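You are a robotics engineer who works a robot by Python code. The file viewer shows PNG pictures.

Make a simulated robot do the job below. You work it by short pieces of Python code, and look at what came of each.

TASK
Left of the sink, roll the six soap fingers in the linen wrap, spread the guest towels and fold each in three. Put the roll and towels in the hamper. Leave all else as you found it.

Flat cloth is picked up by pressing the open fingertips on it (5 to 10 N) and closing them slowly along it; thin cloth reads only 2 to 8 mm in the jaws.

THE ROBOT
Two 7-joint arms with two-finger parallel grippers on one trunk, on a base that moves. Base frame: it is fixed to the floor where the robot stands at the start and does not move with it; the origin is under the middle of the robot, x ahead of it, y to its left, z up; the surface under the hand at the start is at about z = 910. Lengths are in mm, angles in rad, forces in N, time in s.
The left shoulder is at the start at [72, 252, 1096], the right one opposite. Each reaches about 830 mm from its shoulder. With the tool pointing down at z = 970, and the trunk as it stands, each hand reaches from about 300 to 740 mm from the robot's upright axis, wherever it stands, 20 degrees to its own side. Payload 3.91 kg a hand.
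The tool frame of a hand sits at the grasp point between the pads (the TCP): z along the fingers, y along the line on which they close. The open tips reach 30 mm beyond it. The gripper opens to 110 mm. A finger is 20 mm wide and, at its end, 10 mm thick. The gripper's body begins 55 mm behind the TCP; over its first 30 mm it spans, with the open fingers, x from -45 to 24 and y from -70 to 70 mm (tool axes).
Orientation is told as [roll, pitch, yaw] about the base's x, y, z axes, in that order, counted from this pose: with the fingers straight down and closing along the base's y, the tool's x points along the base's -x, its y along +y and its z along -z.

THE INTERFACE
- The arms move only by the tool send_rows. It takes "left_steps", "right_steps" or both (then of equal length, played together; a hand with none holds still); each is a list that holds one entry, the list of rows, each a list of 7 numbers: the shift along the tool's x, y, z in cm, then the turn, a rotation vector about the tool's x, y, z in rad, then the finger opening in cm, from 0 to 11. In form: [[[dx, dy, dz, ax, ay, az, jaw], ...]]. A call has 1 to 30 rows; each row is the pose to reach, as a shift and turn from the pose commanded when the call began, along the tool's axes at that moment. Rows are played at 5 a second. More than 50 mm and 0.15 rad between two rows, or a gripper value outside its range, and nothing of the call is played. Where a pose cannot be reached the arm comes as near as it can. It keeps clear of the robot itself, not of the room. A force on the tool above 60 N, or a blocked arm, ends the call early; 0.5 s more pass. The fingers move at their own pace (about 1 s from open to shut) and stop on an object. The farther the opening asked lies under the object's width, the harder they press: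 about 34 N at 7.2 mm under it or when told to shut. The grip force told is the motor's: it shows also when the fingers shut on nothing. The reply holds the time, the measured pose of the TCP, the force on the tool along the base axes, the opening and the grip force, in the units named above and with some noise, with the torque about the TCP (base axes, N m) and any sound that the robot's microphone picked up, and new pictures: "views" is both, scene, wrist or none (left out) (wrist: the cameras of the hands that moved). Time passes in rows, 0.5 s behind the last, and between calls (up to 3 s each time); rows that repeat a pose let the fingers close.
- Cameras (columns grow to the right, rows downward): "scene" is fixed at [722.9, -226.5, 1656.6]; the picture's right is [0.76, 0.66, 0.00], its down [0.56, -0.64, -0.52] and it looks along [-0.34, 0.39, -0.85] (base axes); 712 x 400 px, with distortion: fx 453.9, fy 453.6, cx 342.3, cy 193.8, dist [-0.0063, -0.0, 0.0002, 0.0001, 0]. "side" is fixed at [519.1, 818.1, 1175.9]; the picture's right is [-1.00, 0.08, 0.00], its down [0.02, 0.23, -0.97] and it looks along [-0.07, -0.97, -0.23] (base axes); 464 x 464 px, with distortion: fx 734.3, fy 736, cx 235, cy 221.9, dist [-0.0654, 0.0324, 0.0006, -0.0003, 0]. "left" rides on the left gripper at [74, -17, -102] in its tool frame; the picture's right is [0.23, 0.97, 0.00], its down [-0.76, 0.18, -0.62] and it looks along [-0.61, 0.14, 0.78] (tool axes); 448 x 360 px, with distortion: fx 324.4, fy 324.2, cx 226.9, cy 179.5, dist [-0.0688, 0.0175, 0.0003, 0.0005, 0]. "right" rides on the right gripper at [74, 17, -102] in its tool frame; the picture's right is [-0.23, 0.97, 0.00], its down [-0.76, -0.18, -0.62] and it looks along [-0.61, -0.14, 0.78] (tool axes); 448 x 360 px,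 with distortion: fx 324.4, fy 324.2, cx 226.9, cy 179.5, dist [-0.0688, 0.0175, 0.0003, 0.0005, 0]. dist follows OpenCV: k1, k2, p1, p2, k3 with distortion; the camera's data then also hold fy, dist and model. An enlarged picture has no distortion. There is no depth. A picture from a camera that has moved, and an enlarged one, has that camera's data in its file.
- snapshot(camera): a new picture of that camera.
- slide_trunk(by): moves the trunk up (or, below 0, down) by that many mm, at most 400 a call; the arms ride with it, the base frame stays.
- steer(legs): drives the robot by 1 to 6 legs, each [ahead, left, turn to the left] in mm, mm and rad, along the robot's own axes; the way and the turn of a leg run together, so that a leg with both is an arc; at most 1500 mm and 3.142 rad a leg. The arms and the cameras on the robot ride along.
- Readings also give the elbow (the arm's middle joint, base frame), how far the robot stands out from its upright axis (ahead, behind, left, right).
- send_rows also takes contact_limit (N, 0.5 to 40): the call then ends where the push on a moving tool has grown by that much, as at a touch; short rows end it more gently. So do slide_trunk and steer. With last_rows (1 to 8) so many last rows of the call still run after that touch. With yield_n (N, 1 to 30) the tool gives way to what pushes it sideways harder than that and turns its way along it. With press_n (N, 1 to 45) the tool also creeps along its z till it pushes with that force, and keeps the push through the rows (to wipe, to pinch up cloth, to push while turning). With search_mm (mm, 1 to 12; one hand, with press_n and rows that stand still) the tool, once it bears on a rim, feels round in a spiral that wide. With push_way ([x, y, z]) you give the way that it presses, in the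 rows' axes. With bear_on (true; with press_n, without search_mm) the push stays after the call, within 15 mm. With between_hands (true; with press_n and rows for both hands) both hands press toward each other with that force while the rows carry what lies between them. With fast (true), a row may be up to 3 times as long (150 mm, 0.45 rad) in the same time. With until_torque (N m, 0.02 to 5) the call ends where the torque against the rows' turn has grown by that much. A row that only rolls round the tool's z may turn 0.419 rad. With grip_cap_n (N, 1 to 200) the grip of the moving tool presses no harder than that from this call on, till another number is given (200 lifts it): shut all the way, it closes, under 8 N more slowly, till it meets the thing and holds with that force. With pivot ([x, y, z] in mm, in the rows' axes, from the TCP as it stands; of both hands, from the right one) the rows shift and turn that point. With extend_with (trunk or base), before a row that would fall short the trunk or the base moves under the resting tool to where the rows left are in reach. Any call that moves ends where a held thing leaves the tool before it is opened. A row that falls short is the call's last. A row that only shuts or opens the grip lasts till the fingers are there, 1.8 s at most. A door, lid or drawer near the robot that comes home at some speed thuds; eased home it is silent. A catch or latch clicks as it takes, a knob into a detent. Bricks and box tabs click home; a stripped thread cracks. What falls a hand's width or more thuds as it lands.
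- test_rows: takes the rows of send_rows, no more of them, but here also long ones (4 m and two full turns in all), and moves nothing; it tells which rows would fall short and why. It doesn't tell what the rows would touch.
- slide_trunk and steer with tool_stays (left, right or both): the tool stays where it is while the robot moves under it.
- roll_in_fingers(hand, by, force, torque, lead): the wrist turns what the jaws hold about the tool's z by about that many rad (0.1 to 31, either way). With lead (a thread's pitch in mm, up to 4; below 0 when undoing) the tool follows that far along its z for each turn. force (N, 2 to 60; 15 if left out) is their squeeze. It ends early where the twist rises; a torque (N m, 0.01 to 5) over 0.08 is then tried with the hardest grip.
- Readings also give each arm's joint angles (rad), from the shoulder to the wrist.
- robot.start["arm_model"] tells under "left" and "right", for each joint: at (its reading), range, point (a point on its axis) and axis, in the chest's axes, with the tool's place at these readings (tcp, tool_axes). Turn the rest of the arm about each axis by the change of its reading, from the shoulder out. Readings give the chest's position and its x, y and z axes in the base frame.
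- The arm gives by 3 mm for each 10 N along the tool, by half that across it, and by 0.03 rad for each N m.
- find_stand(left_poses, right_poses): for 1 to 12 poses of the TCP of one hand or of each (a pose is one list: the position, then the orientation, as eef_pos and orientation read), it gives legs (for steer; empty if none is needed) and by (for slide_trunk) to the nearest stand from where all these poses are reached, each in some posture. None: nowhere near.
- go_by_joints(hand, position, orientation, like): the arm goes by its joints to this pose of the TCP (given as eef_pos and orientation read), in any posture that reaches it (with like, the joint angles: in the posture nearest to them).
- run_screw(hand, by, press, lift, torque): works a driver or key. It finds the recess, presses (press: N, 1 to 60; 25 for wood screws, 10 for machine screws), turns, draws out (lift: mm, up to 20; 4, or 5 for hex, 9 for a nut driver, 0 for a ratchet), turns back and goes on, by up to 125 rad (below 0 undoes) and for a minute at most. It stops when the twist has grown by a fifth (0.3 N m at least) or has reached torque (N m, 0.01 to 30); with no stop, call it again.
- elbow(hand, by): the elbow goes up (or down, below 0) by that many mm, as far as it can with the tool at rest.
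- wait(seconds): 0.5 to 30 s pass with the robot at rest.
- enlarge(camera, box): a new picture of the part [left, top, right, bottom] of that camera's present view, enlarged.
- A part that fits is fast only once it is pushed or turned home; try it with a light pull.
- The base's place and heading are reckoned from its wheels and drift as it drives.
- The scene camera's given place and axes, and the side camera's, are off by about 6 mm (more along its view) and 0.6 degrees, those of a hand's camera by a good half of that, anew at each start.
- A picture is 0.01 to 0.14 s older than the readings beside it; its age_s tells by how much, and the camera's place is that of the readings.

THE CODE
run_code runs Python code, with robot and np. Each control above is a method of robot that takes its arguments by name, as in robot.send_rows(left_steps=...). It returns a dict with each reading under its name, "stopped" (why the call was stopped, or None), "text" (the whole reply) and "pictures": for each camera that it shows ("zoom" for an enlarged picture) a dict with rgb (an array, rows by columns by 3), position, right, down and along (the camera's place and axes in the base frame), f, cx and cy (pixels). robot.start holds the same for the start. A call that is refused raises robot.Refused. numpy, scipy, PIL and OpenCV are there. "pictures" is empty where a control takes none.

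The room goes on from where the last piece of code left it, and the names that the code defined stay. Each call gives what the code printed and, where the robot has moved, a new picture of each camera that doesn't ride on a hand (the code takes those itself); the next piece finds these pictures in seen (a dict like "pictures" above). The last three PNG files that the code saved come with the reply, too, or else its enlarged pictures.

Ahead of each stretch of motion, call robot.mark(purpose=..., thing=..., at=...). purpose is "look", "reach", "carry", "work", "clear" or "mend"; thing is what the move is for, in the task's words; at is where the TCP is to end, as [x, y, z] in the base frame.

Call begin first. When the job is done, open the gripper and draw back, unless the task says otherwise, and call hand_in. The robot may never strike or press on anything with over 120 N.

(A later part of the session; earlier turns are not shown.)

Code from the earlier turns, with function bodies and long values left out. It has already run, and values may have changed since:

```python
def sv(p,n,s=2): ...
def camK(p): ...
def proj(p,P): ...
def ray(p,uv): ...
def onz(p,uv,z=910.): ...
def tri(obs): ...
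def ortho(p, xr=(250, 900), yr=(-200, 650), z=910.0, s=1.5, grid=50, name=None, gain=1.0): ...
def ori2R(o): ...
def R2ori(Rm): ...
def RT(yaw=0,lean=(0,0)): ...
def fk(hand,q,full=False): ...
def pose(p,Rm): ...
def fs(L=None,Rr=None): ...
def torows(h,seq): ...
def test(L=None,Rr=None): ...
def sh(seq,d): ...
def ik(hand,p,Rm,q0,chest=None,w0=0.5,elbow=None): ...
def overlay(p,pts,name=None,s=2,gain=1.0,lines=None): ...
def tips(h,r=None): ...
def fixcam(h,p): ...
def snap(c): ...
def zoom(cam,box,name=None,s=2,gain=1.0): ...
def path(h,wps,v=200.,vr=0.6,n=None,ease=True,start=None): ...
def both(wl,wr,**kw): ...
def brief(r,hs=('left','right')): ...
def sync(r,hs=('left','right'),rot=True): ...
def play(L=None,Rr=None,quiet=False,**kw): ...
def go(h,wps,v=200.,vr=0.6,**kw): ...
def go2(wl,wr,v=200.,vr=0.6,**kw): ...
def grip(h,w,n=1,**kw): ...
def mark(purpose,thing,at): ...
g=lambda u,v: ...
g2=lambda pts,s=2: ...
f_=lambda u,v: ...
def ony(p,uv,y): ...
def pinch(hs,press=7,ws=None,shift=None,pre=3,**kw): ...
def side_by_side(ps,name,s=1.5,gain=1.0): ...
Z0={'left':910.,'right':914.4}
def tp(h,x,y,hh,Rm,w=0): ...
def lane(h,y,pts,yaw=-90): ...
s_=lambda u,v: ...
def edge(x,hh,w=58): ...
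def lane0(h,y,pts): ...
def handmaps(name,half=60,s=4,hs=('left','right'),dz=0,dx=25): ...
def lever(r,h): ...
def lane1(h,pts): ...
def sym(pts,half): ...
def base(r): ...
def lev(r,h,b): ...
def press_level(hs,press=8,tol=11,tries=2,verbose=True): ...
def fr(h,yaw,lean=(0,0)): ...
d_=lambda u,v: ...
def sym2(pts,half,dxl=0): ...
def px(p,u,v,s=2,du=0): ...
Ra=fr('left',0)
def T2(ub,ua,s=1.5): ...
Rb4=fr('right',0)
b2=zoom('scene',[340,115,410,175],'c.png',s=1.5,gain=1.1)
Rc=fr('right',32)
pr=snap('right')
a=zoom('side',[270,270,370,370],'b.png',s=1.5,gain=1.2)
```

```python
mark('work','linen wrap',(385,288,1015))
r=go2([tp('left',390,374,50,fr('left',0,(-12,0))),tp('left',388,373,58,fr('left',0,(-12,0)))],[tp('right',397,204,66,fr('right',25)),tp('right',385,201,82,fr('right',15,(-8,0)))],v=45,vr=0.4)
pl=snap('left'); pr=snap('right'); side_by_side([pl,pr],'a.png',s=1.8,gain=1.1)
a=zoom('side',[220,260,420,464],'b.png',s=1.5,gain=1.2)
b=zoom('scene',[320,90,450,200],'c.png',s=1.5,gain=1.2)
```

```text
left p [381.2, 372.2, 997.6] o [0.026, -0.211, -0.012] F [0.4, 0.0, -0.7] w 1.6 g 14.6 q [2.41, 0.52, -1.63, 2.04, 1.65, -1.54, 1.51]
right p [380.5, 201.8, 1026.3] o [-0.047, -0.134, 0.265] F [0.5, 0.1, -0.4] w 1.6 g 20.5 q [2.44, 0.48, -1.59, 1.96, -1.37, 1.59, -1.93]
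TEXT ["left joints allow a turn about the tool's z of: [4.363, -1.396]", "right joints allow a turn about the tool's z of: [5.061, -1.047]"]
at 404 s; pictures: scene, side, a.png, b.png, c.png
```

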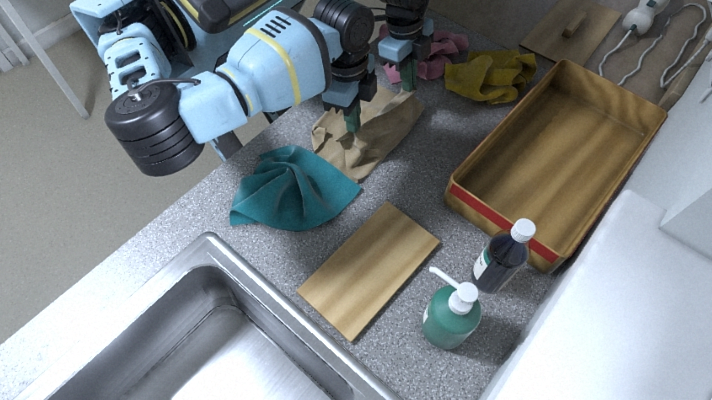

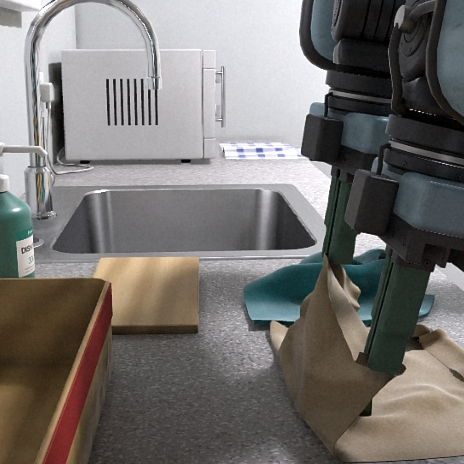

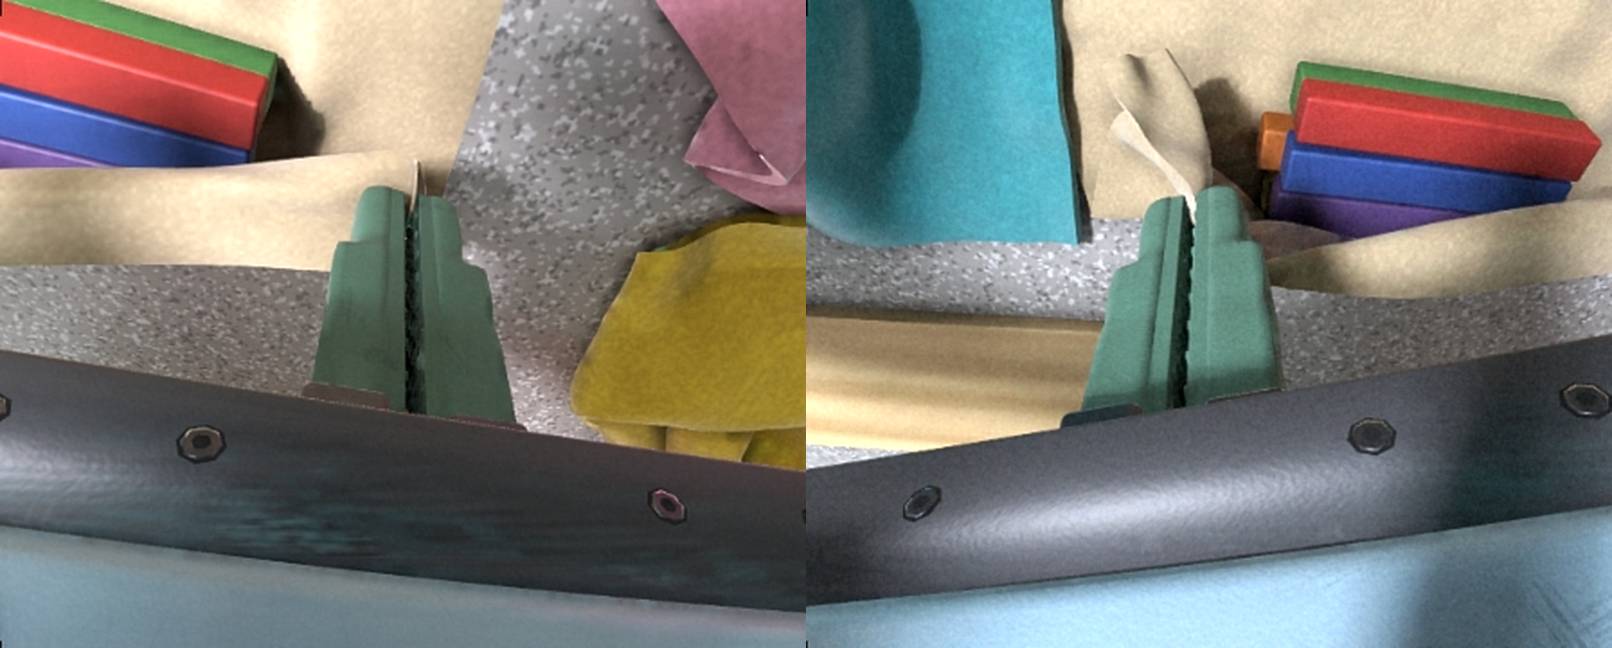

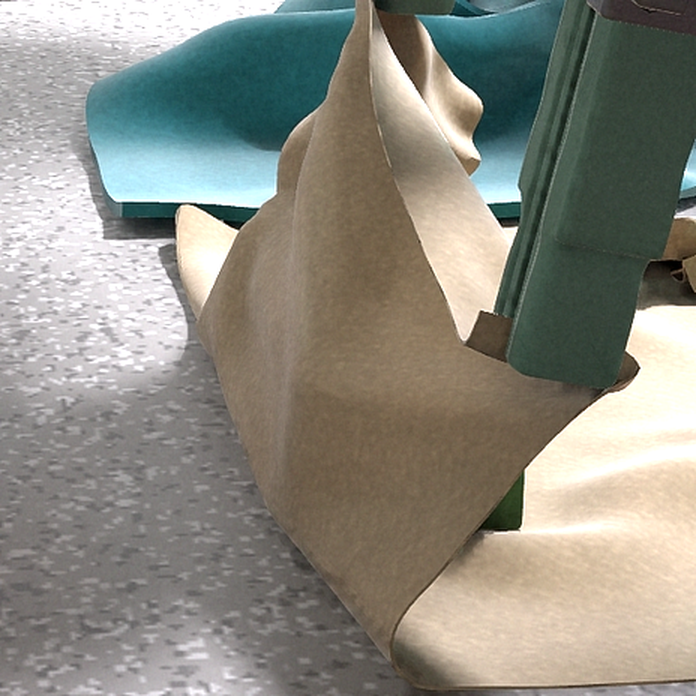

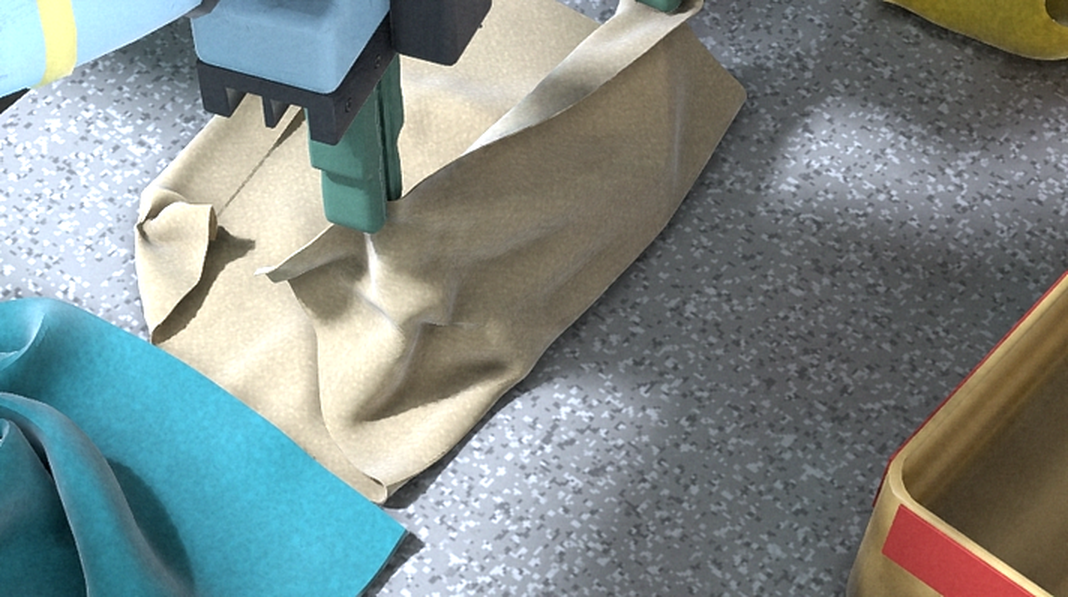

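```python
mark('work','linen wrap',(362,288,965))
wl=[tp('left',385,373,46,fr('left',0,(-16,0))),tp('left',382,373,26,fr('left',0,(-20,0)))]
wr=[tp('right',362,202,58,fr('right',8,(-15,0))),tp('right',352,203,24,fr('right',0,(-22,0)))]
r=go2(wl,wr,v=40,vr=0.3)
pl=snap('left'); pr=snap('right'); side_by_side([pl,pr],'a.png',s=1.8,gain=1.1)
a=zoom('side',[240,280,440,464],'b.png',s=1.5,gain=1.2)
b=zoom('scene',[320,90,450,200],'c.png',s=1.5,gain=1.2)
```

```text
left p [371.0, 372.4, 965.1] o [0.025, -0.347, -0.018] F [-0.4, -2.6, -0.5] w 1.6 g 14.0 q [2.38, 0.53, -1.69, 2.19, 1.44, -1.5, 1.66]
right p [340.6, 203.5, 967.2] o [-0.009, -0.382, 0.004] F [1.2, 2.5, -0.2] w 1.6 g 21.4 q [2.42, 0.48, -1.7, 2.28, -1.71, 1.49, -1.34]
TEXT ["left joints allow a turn about the tool's z of: [4.538, -1.396]", "right joints allow a turn about the tool's z of: [4.363, -1.571]"]
at 406 s; pictures: scene, side, a.png, b.png, c.png
```

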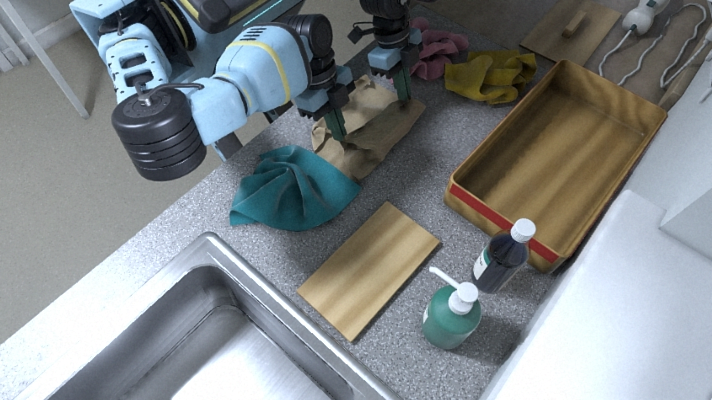

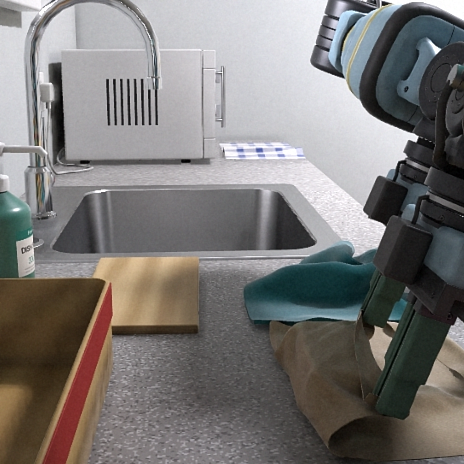

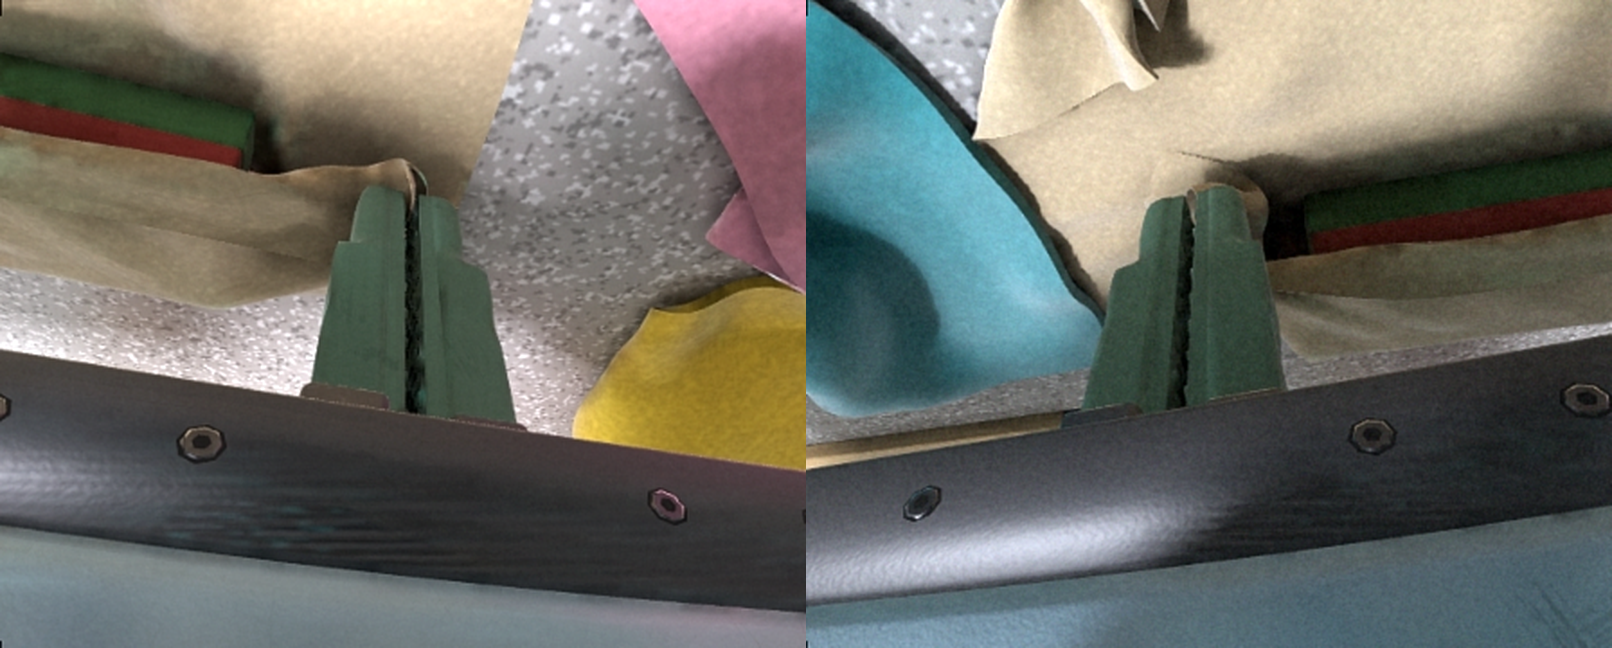

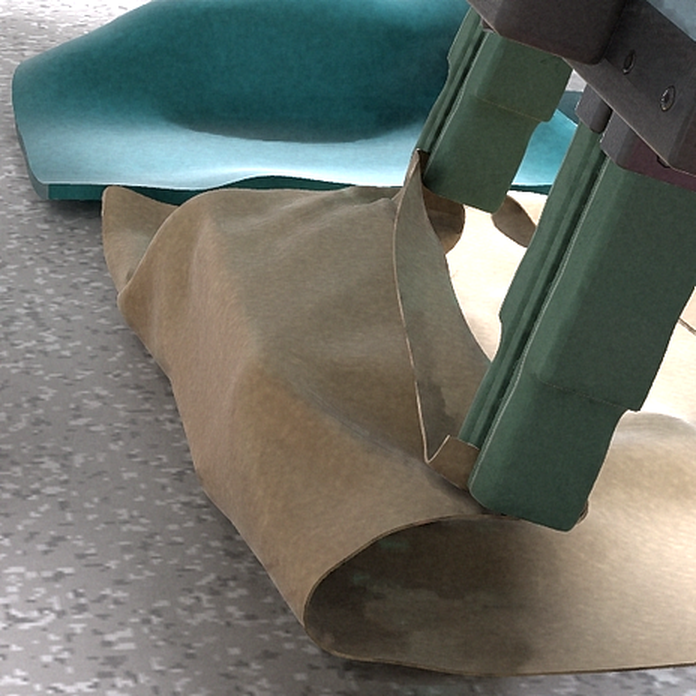

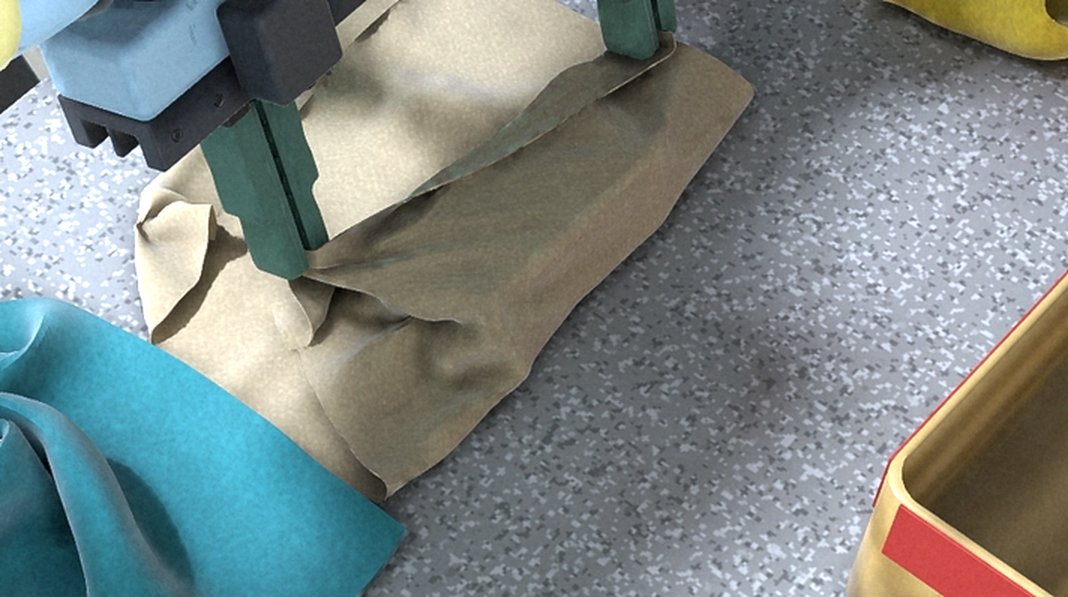

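```python
Rl=fr('left',0,(-20,0)); Rr_=fr('right',0,(-22,0))
r=play([tp('left',380,370,21,Rl,0),tp('left',379,369,19,Rl,0),tp('left',379,369,19,Rl,16),tp('left',379,369,19,Rl,18)],[tp('right',352,206,20,Rr_,0),tp('right',352,207,18,Rr_,0),tp('right',352,207,18,Rr_,16),tp('right',352,207,18,Rr_,18)],quiet=True)
mark('clear','linen wrap',(390,280,1020))
wl=[tp('left',366,372,55,Rl,20),tp('left',350,420,100,fr('left',0,(-10,0)),24),tp('left',330,480,115,Ra,26)]
wr=[tp('right',338,206,54,Rr_,20),tp('right',360,235,80,fr('right',-3,(-10,0)),35),tp('right',405,278,75,fr('right',-6),50)]
r=go2(wl,wr,v=140,vr=0.5)
pr=snap('right'); overlay(pr,tips('right'),'a.png',s=2,gain=1.1)
a=zoom('side',[240,280,440,464],'b.png',s=1.5,gain=1.2)
b=zoom('scene',[320,90,450,200],'c.png',s=1.5,gain=1.2)
```

```text
left p [329.4, 479.2, 1055.6] o [0.023, -0.007, -0.009] F [0.5, -0.4, -0.5] w 25.5 g 0.2 q [2.49, 0.84, -1.51, 2.14, 1.97, -1.74, 1.32]
right p [404.3, 277.5, 1019.3] o [-0.007, 0.0, -0.101] F [0.4, -0.1, -0.3] w 50.6 g 0.0 q [2.4, 0.23, -1.59, 1.62, -1.28, 1.61, -1.65]
TEXT ["left joints allow a turn about the tool's z of: [4.363, -1.745]", "right joints allow a turn about the tool's z of: [5.061, -1.396]"]
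at 410 s; pictures: scene, side, a.png, b.png, c.png
```

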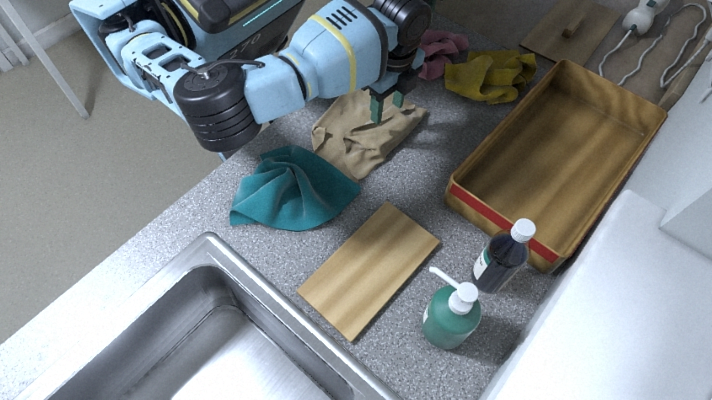

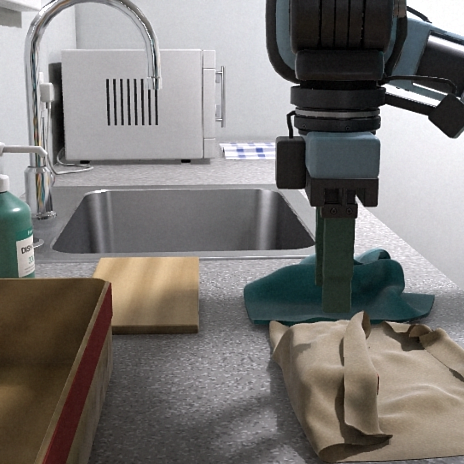

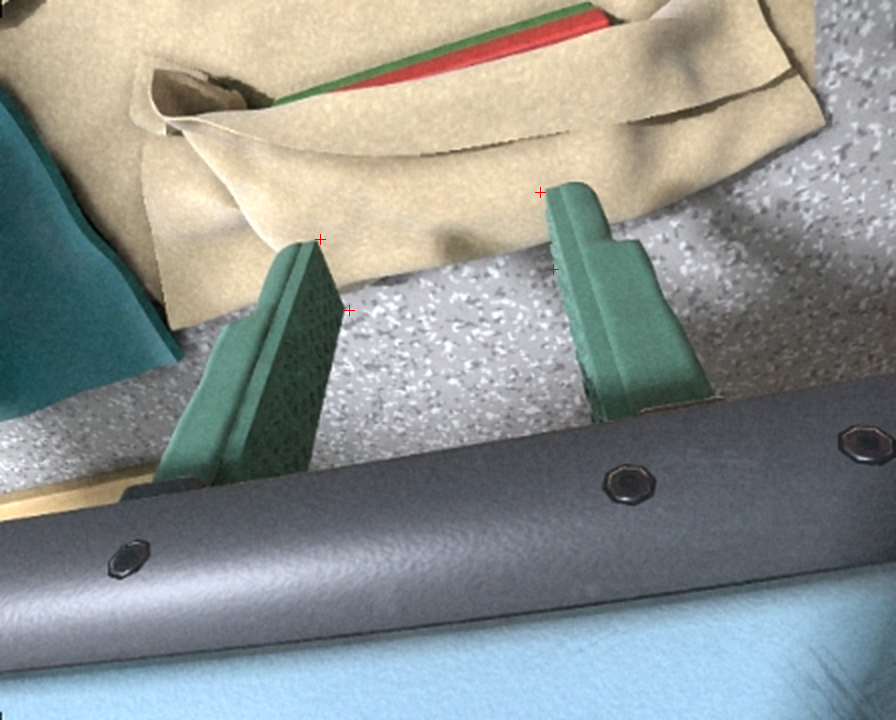

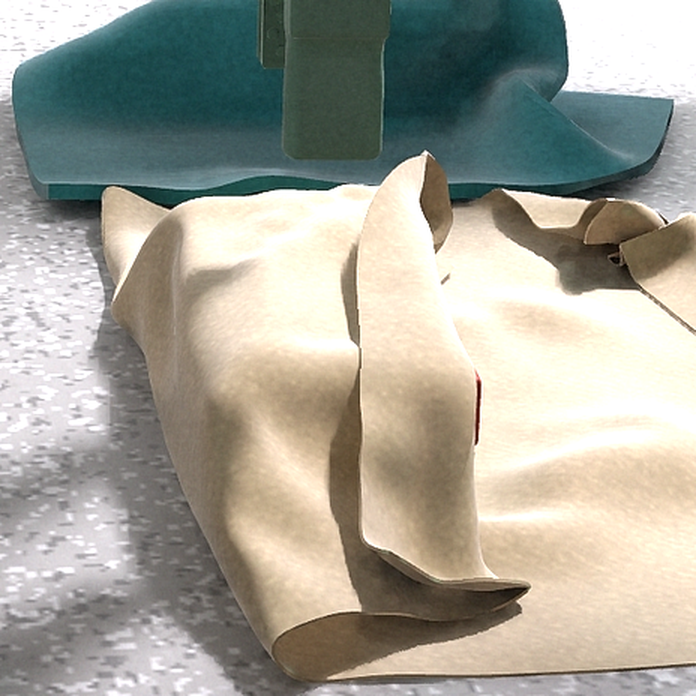

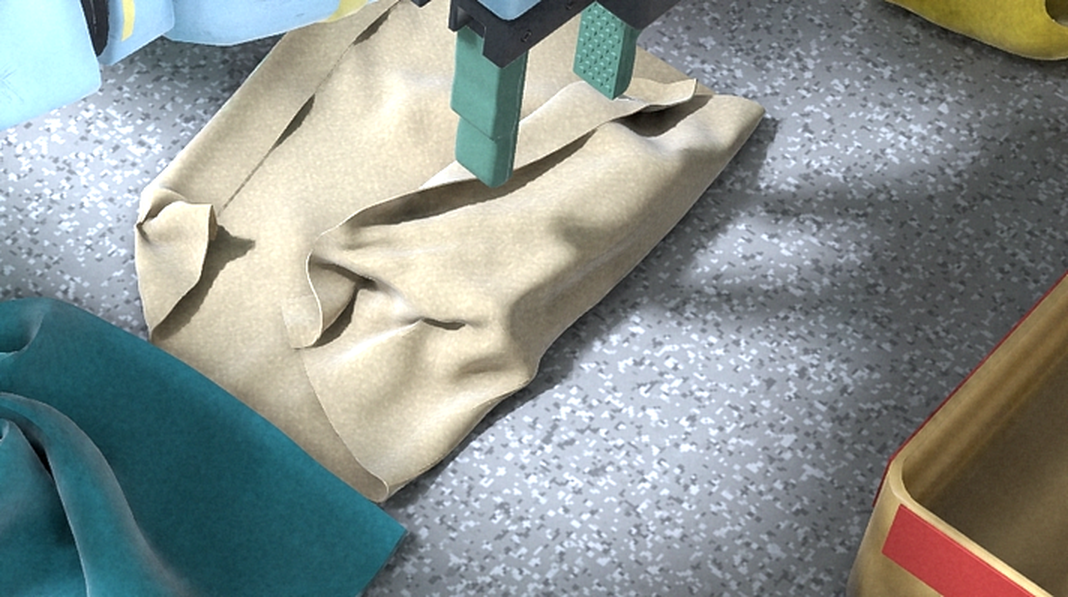

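```python
o1=ortho(pr,xr=(340,440),yr=(180,400),z=Z0['right']+36,s=6,grid=10,name='a.png')
o2=ortho(b,xr=(340,440),yr=(180,400),z=912+36,s=6,grid=10,name='c.png')
```

```text
at 410 s; pictures: a.png, c.png
```

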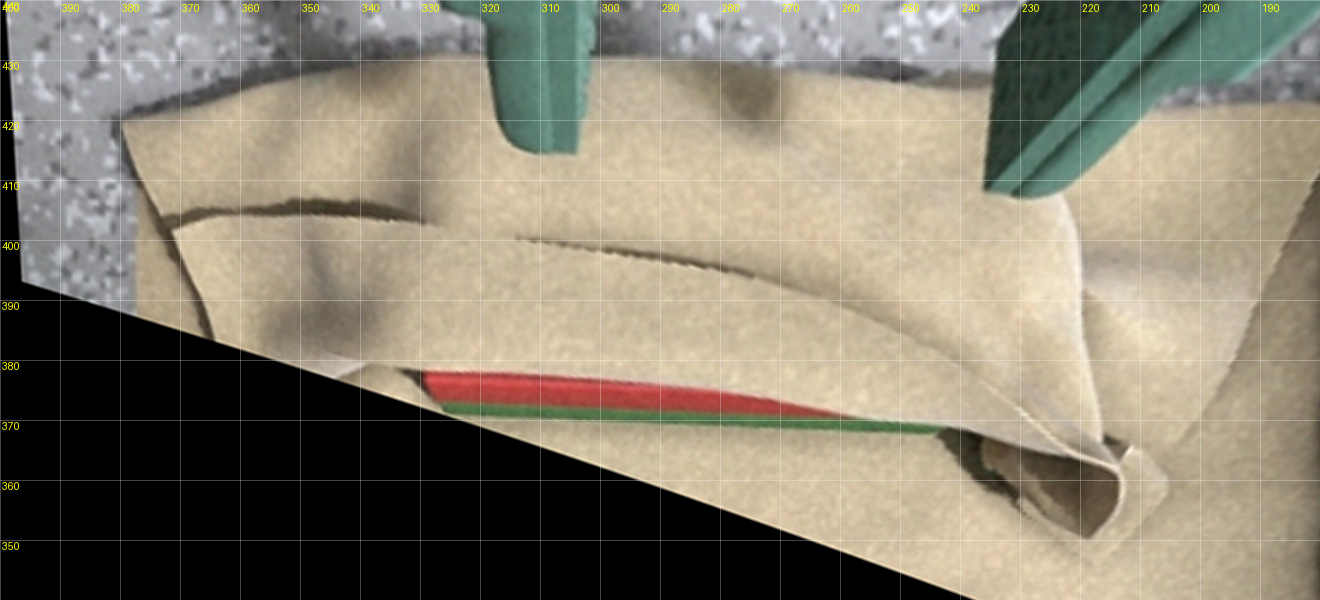

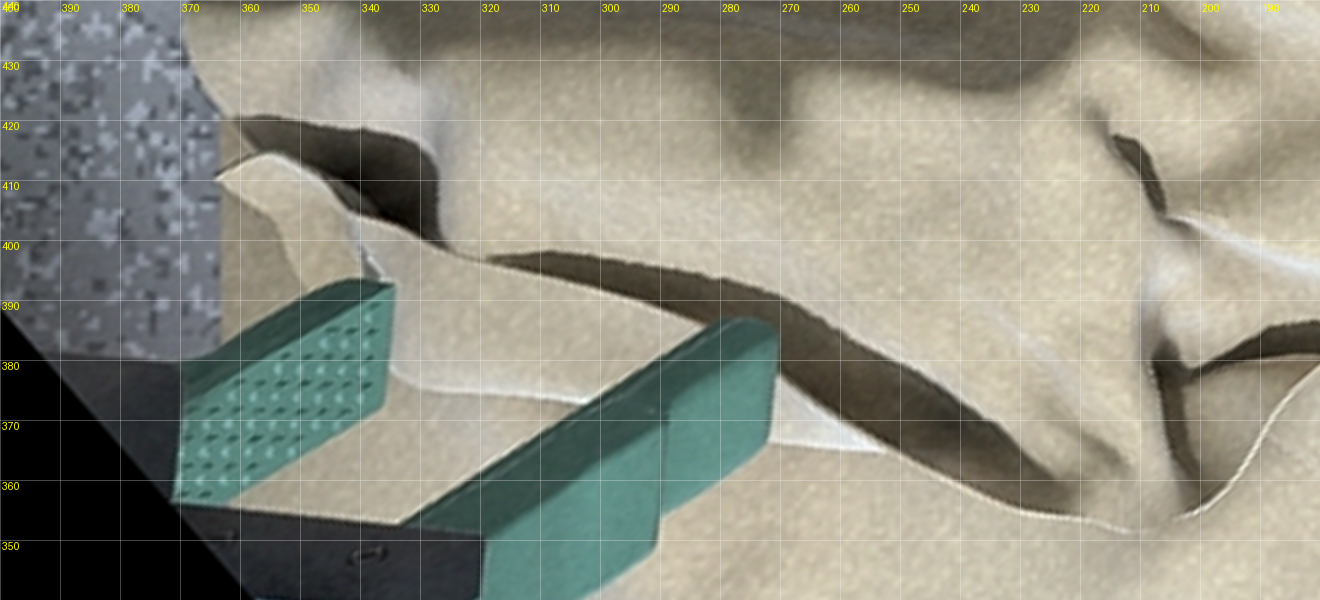

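```python
mark('work','linen wrap',(361,279,958))
Rk1=fr('right',-8); Rk2=fr('right',-2.5)
r=go('right',[tp('right',415,279,55,Rk1,38),tp('right',416,279,36,Rk1,38)],v=80,quiet=True)
print(r['right_force'])
r=go('right',[tp('right',408,279,36.5,Rk1,38),tp('right',402,279,42,Rk1,38),tp('right',393,279,46,Rk1,38),tp('right',383,279,44,fr('right',-6),38),tp('right',372,279,39,fr('right',-4),38),tp('right',361.5,279,37,Rk2,38)],v=40)
pr=snap('right'); overlay(pr,tips('right'),'a.png',s=2,gain=1.1)
a=zoom('side',[240,280,440,464],'b.png',s=1.5,gain=1.1)
b=zoom('scene',[320,90,450,200],'c.png',s=1.5,gain=1.2)
```

```text
[0.4, -0.1, 0.0]
right p [361.4, 278.8, 981.8] o [-0.007, -0.007, -0.044] F [0.5, -0.1, -0.1] w 38.6 g 0.0 q [2.35, 0.26, -1.61, 1.82, -1.34, 1.55, -1.55]
TEXT ["right joints allow a turn about the tool's z of: [4.887, -1.396]"]
at 414 s; pictures: scene, side, a.png, b.png, c.png
```

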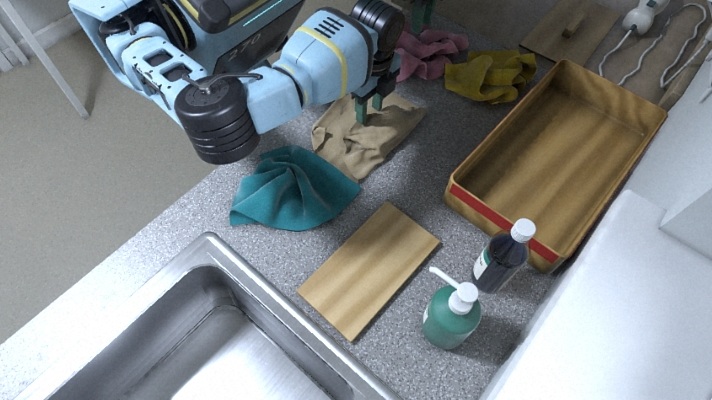

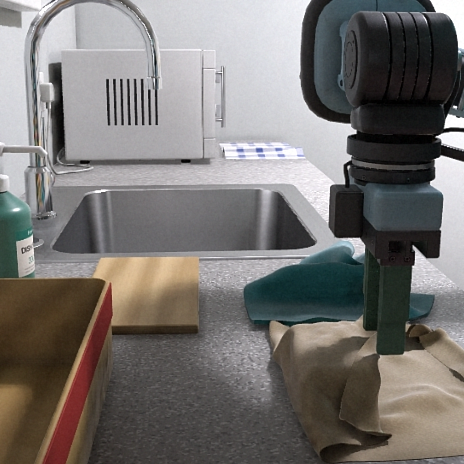

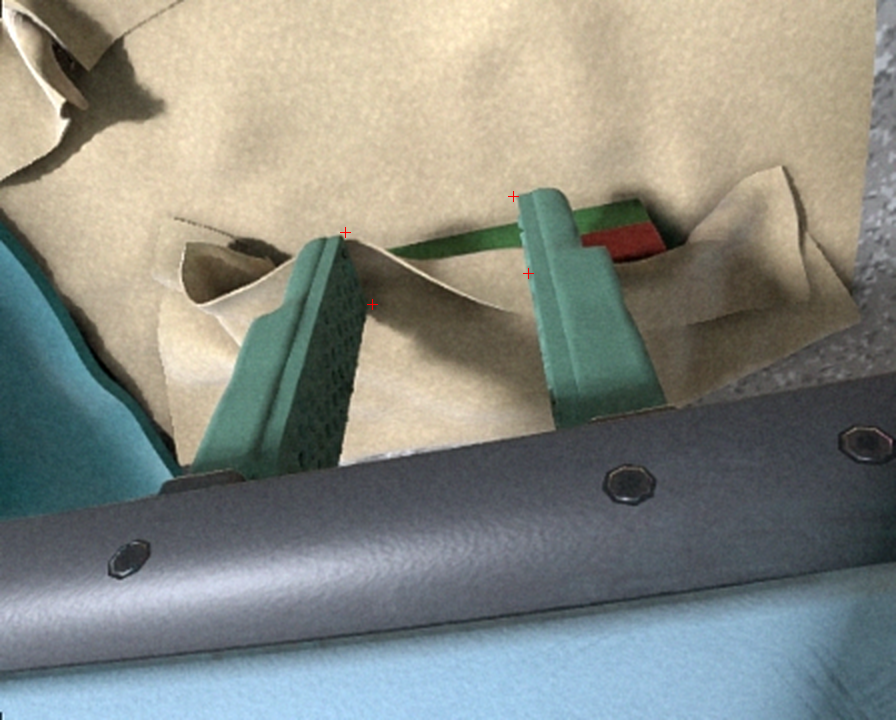

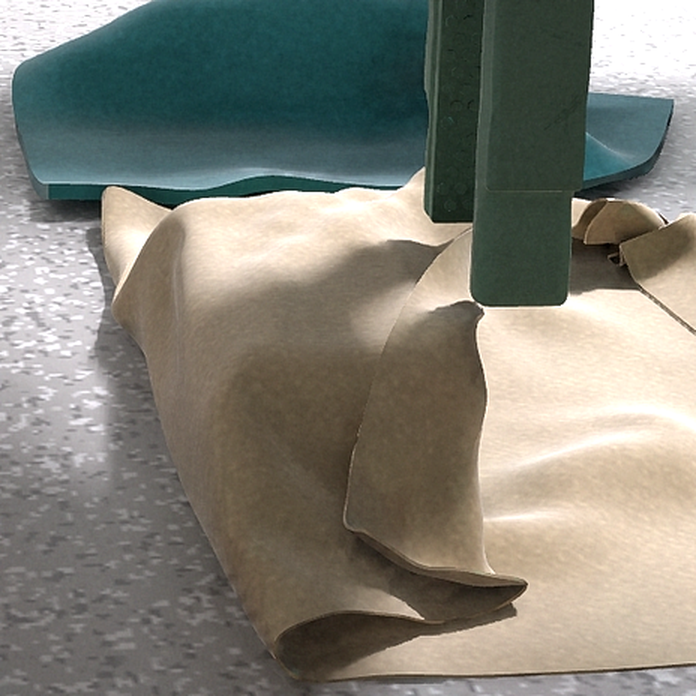

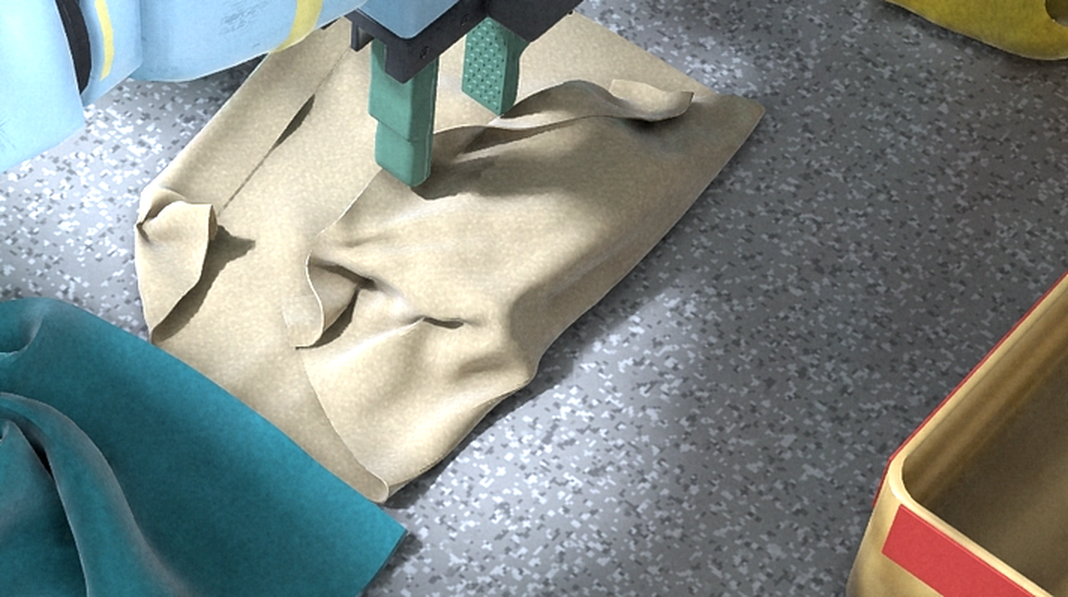

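```python
def plough(x,y,hh,yaw,w):
    d=np.array([-np.sin(np.radians(yaw)),np.cos(np.radians(yaw))])*(w/2+5)
    return tp('right',x+d[0],y+d[1],hh,fr('right',yaw),w)
mark('work','linen wrap',(352,375,981))
wr=[plough(367,258,37,8,52),plough(374,275,36.5,22,66),plough(376,300,36.5,25,66),plough(377,338,36,25,66)]
wl=[tp('left',325,520,120,Ra,26),tp('left',322,560,125,Ra,26)]
r=go2(wl,wr,v=55,vr=0.5)
pr=snap('right'); overlay(pr,tips('right'),'a.png',s=2,gain=1.1)
a=zoom('side',[240,280,440,464],'b.png',s=1.5,gain=1.1)
b=zoom('scene',[320,70,450,190],'c.png',s=1.5,gain=1.2)
```

```text
left p [322.3, 559.0, 1065.5] o [0.023, -0.003, -0.009] F [0.1, 0.0, -0.4] w 25.5 g 0.2 q [2.51, 1.08, -1.5, 2.16, 1.97, -1.83, 1.13]
right p [360.4, 372.4, 980.6] o [-0.009, 0.007, 0.435] F [0.7, -0.4, -0.2] w 65.6 g 0.1 q [2.31, -0.02, -1.57, 1.54, -1.35, 1.58, -2.01]
TEXT ["left joints allow a turn about the tool's z of: [4.189, -1.92]", "right joints allow a turn about the tool's z of: [5.236, -0.873]"]
at 416 s; pictures: scene, side, a.png, b.png, c.png
```

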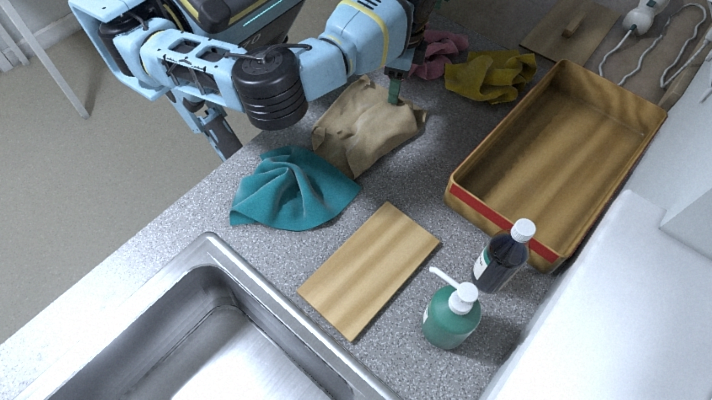

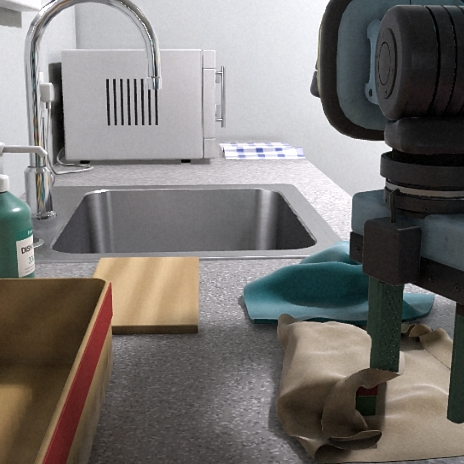

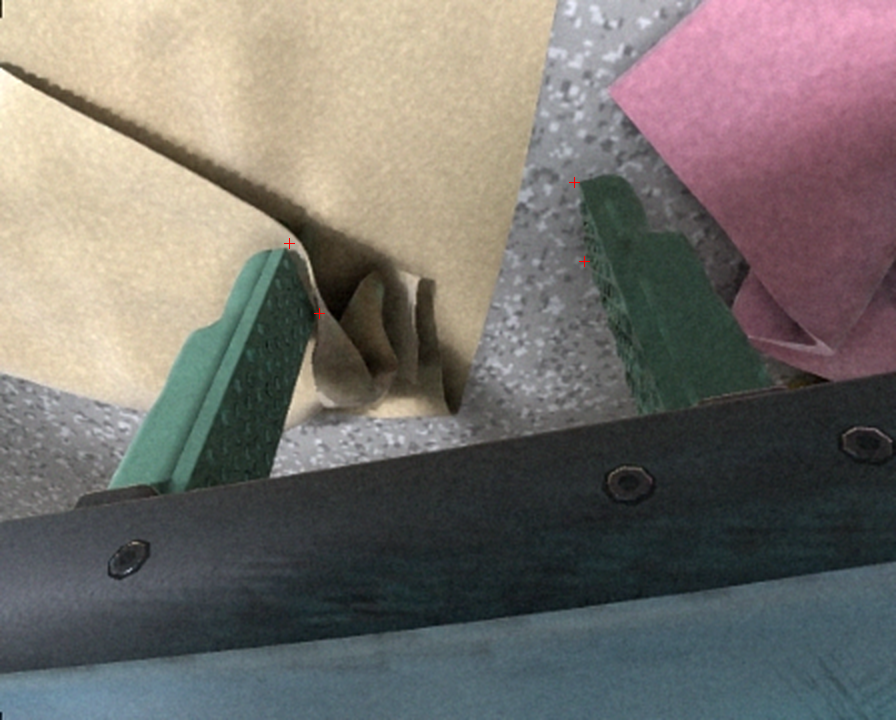

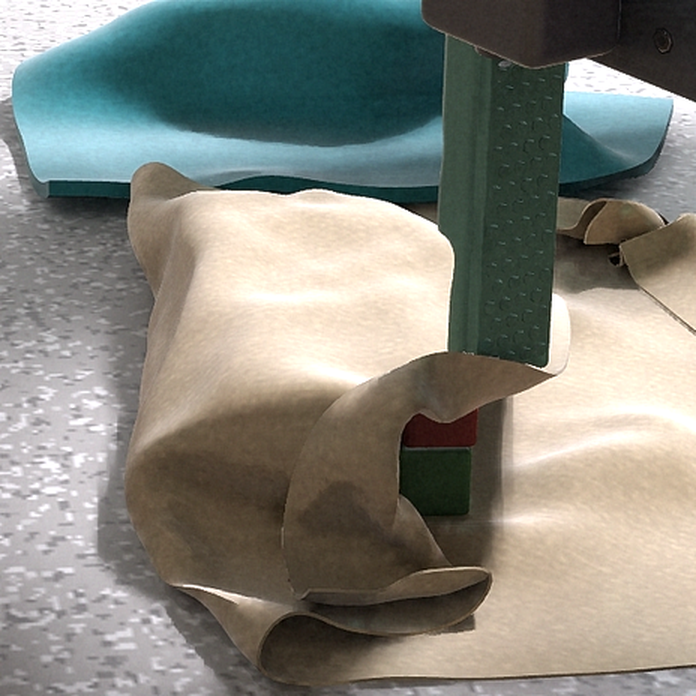

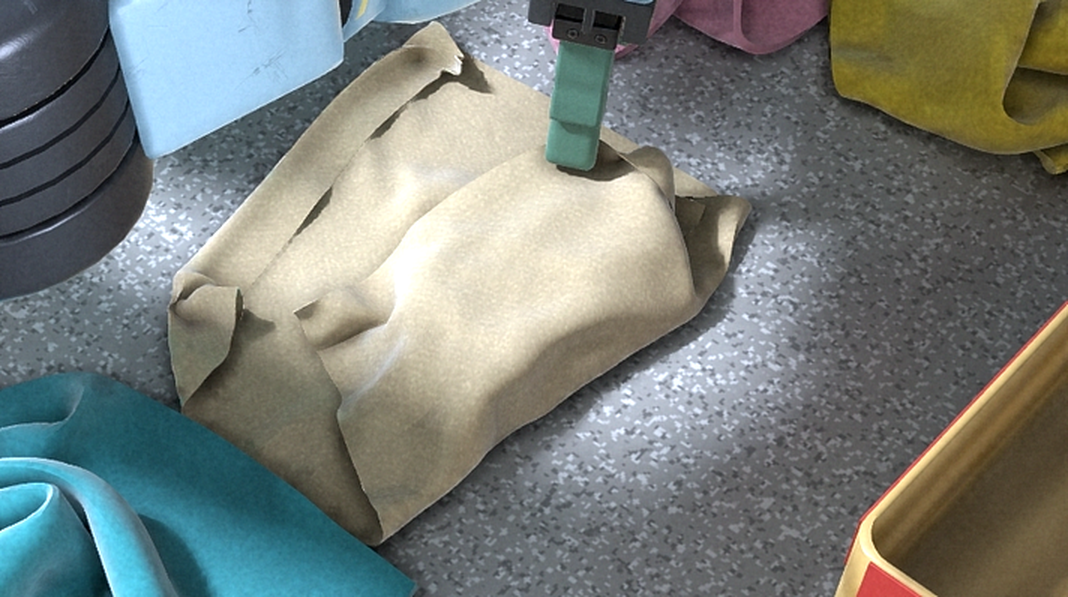

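```python
print(np.round(ony(a,[px(a,470,450,1.5)[1],px(a,478,420,1.5)[1],px(a,402,450,1.5)[1]],330),1))
mark('work','linen wrap',(404,284,995))
Rq=fr('right',-92.5)
r=go('right',[plough(374,339,52,20,66),tp('right',385,325,66,fr('right',-25),70),tp('right',404,284,52,Rq,70)],v=120,vr=0.7)
pr=snap('right'); overlay(pr,tips('right'),'a.png',s=2,gain=1.1)
a=zoom('side',[240,280,440,464],'b.png',s=1.5,gain=1.1)
b=zoom('scene',[320,70,450,190],'c.png',s=1.5,gain=1.2)
print(np.round(ony(a,[px(a,470,450,1.5)[1]],330),1))
```

```text
[[377.5 330.  926.7]
 [376.1 330.  933.6]
 [392.3 330.  927.2]]
right p [404.2, 283.7, 997.2] o [-0.002, -0.005, -1.611] F [0.4, -0.2, -0.1] w 68.6 g 0.0 q [2.48, 0.21, -1.76, 1.63, -1.2, 1.46, -0.17]
TEXT ["right joints allow a turn about the tool's z of: [3.491, -2.793]"]
[[377.5 330.  926.7]]
at 420 s; pictures: scene, side, a.png, b.png, c.png
```

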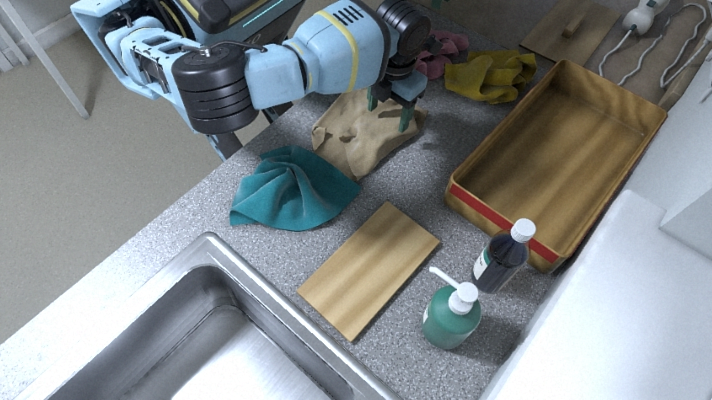

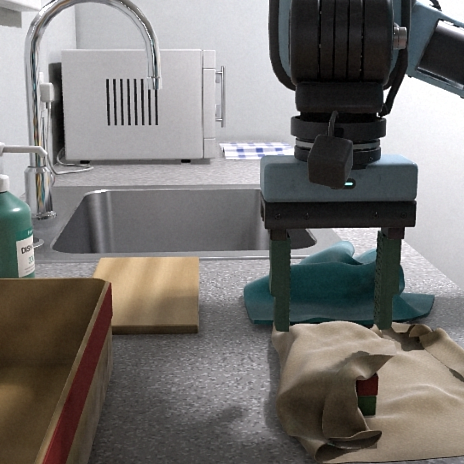

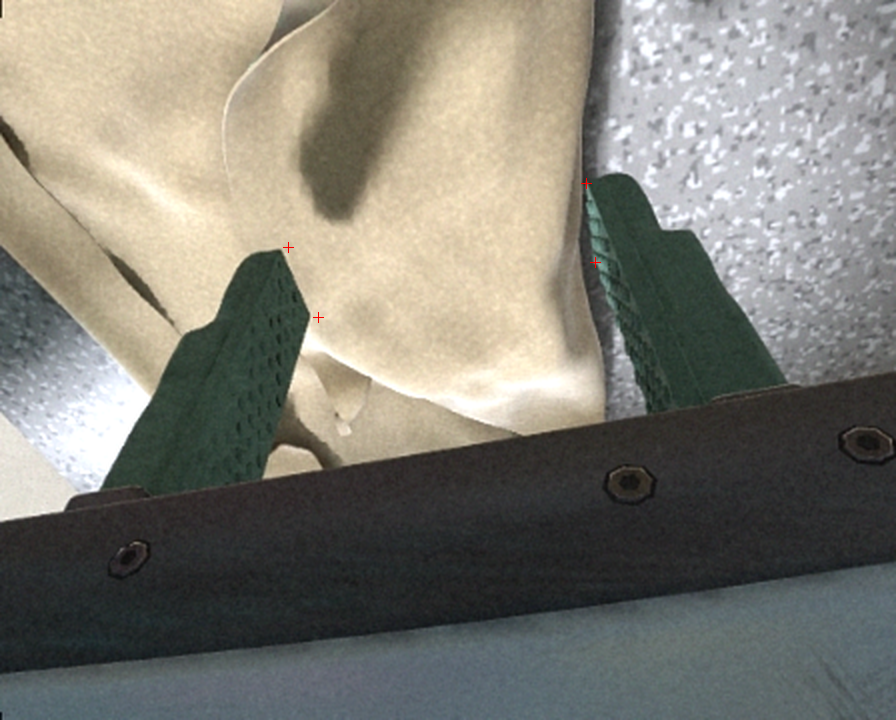

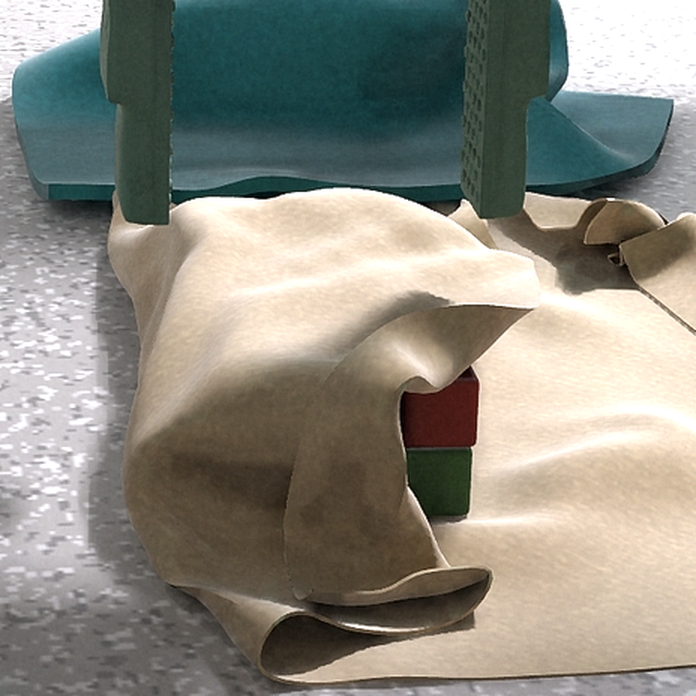

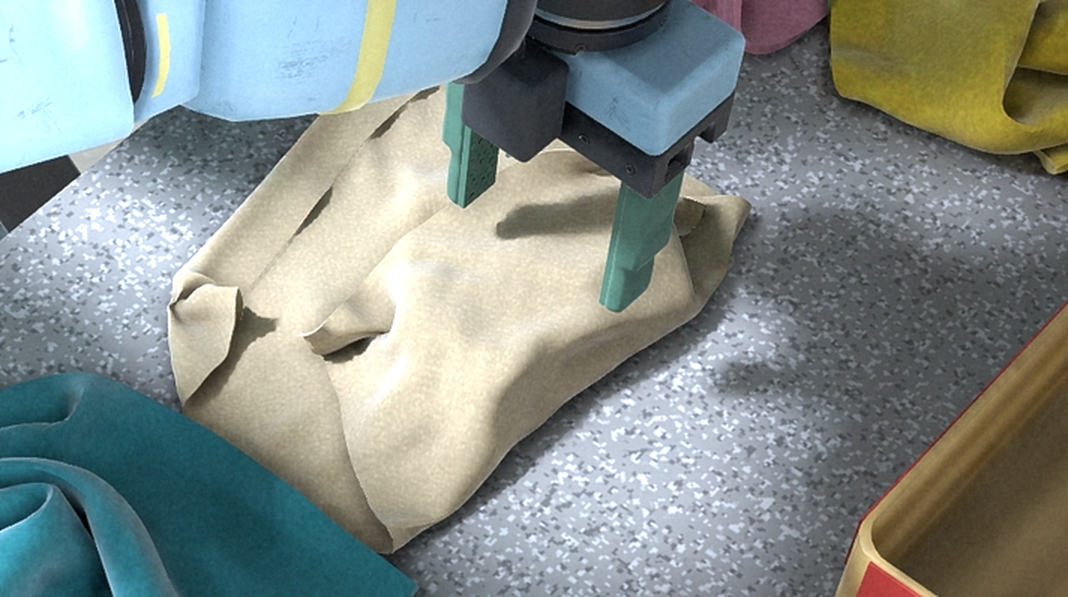

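```python
mark('work','linen wrap',(401,296,952))
r=go('right',[tp('right',409,297,45,Rq,75),tp('right',409,297,7,Rq,75)],v=45,contact_limit=5)
a=zoom('side',[240,280,440,464],'b.png',s=1.5,gain=1.1)
pr=snap('right'); overlay(pr,tips('right'),'a.png',s=2,gain=1.1)
```

```text
right p [408.8, 296.8, 951.9] o [-0.002, -0.005, -1.613] F [0.5, 0.0, 0.0] w 74.6 g 0.0 q [2.41, 0.16, -1.8, 1.61, -1.27, 1.4, -0.14]
TEXT ["right joints allow a turn about the tool's z of: [3.665, -2.793]"]
at 423 s; pictures: scene, side, b.png, a.png
```

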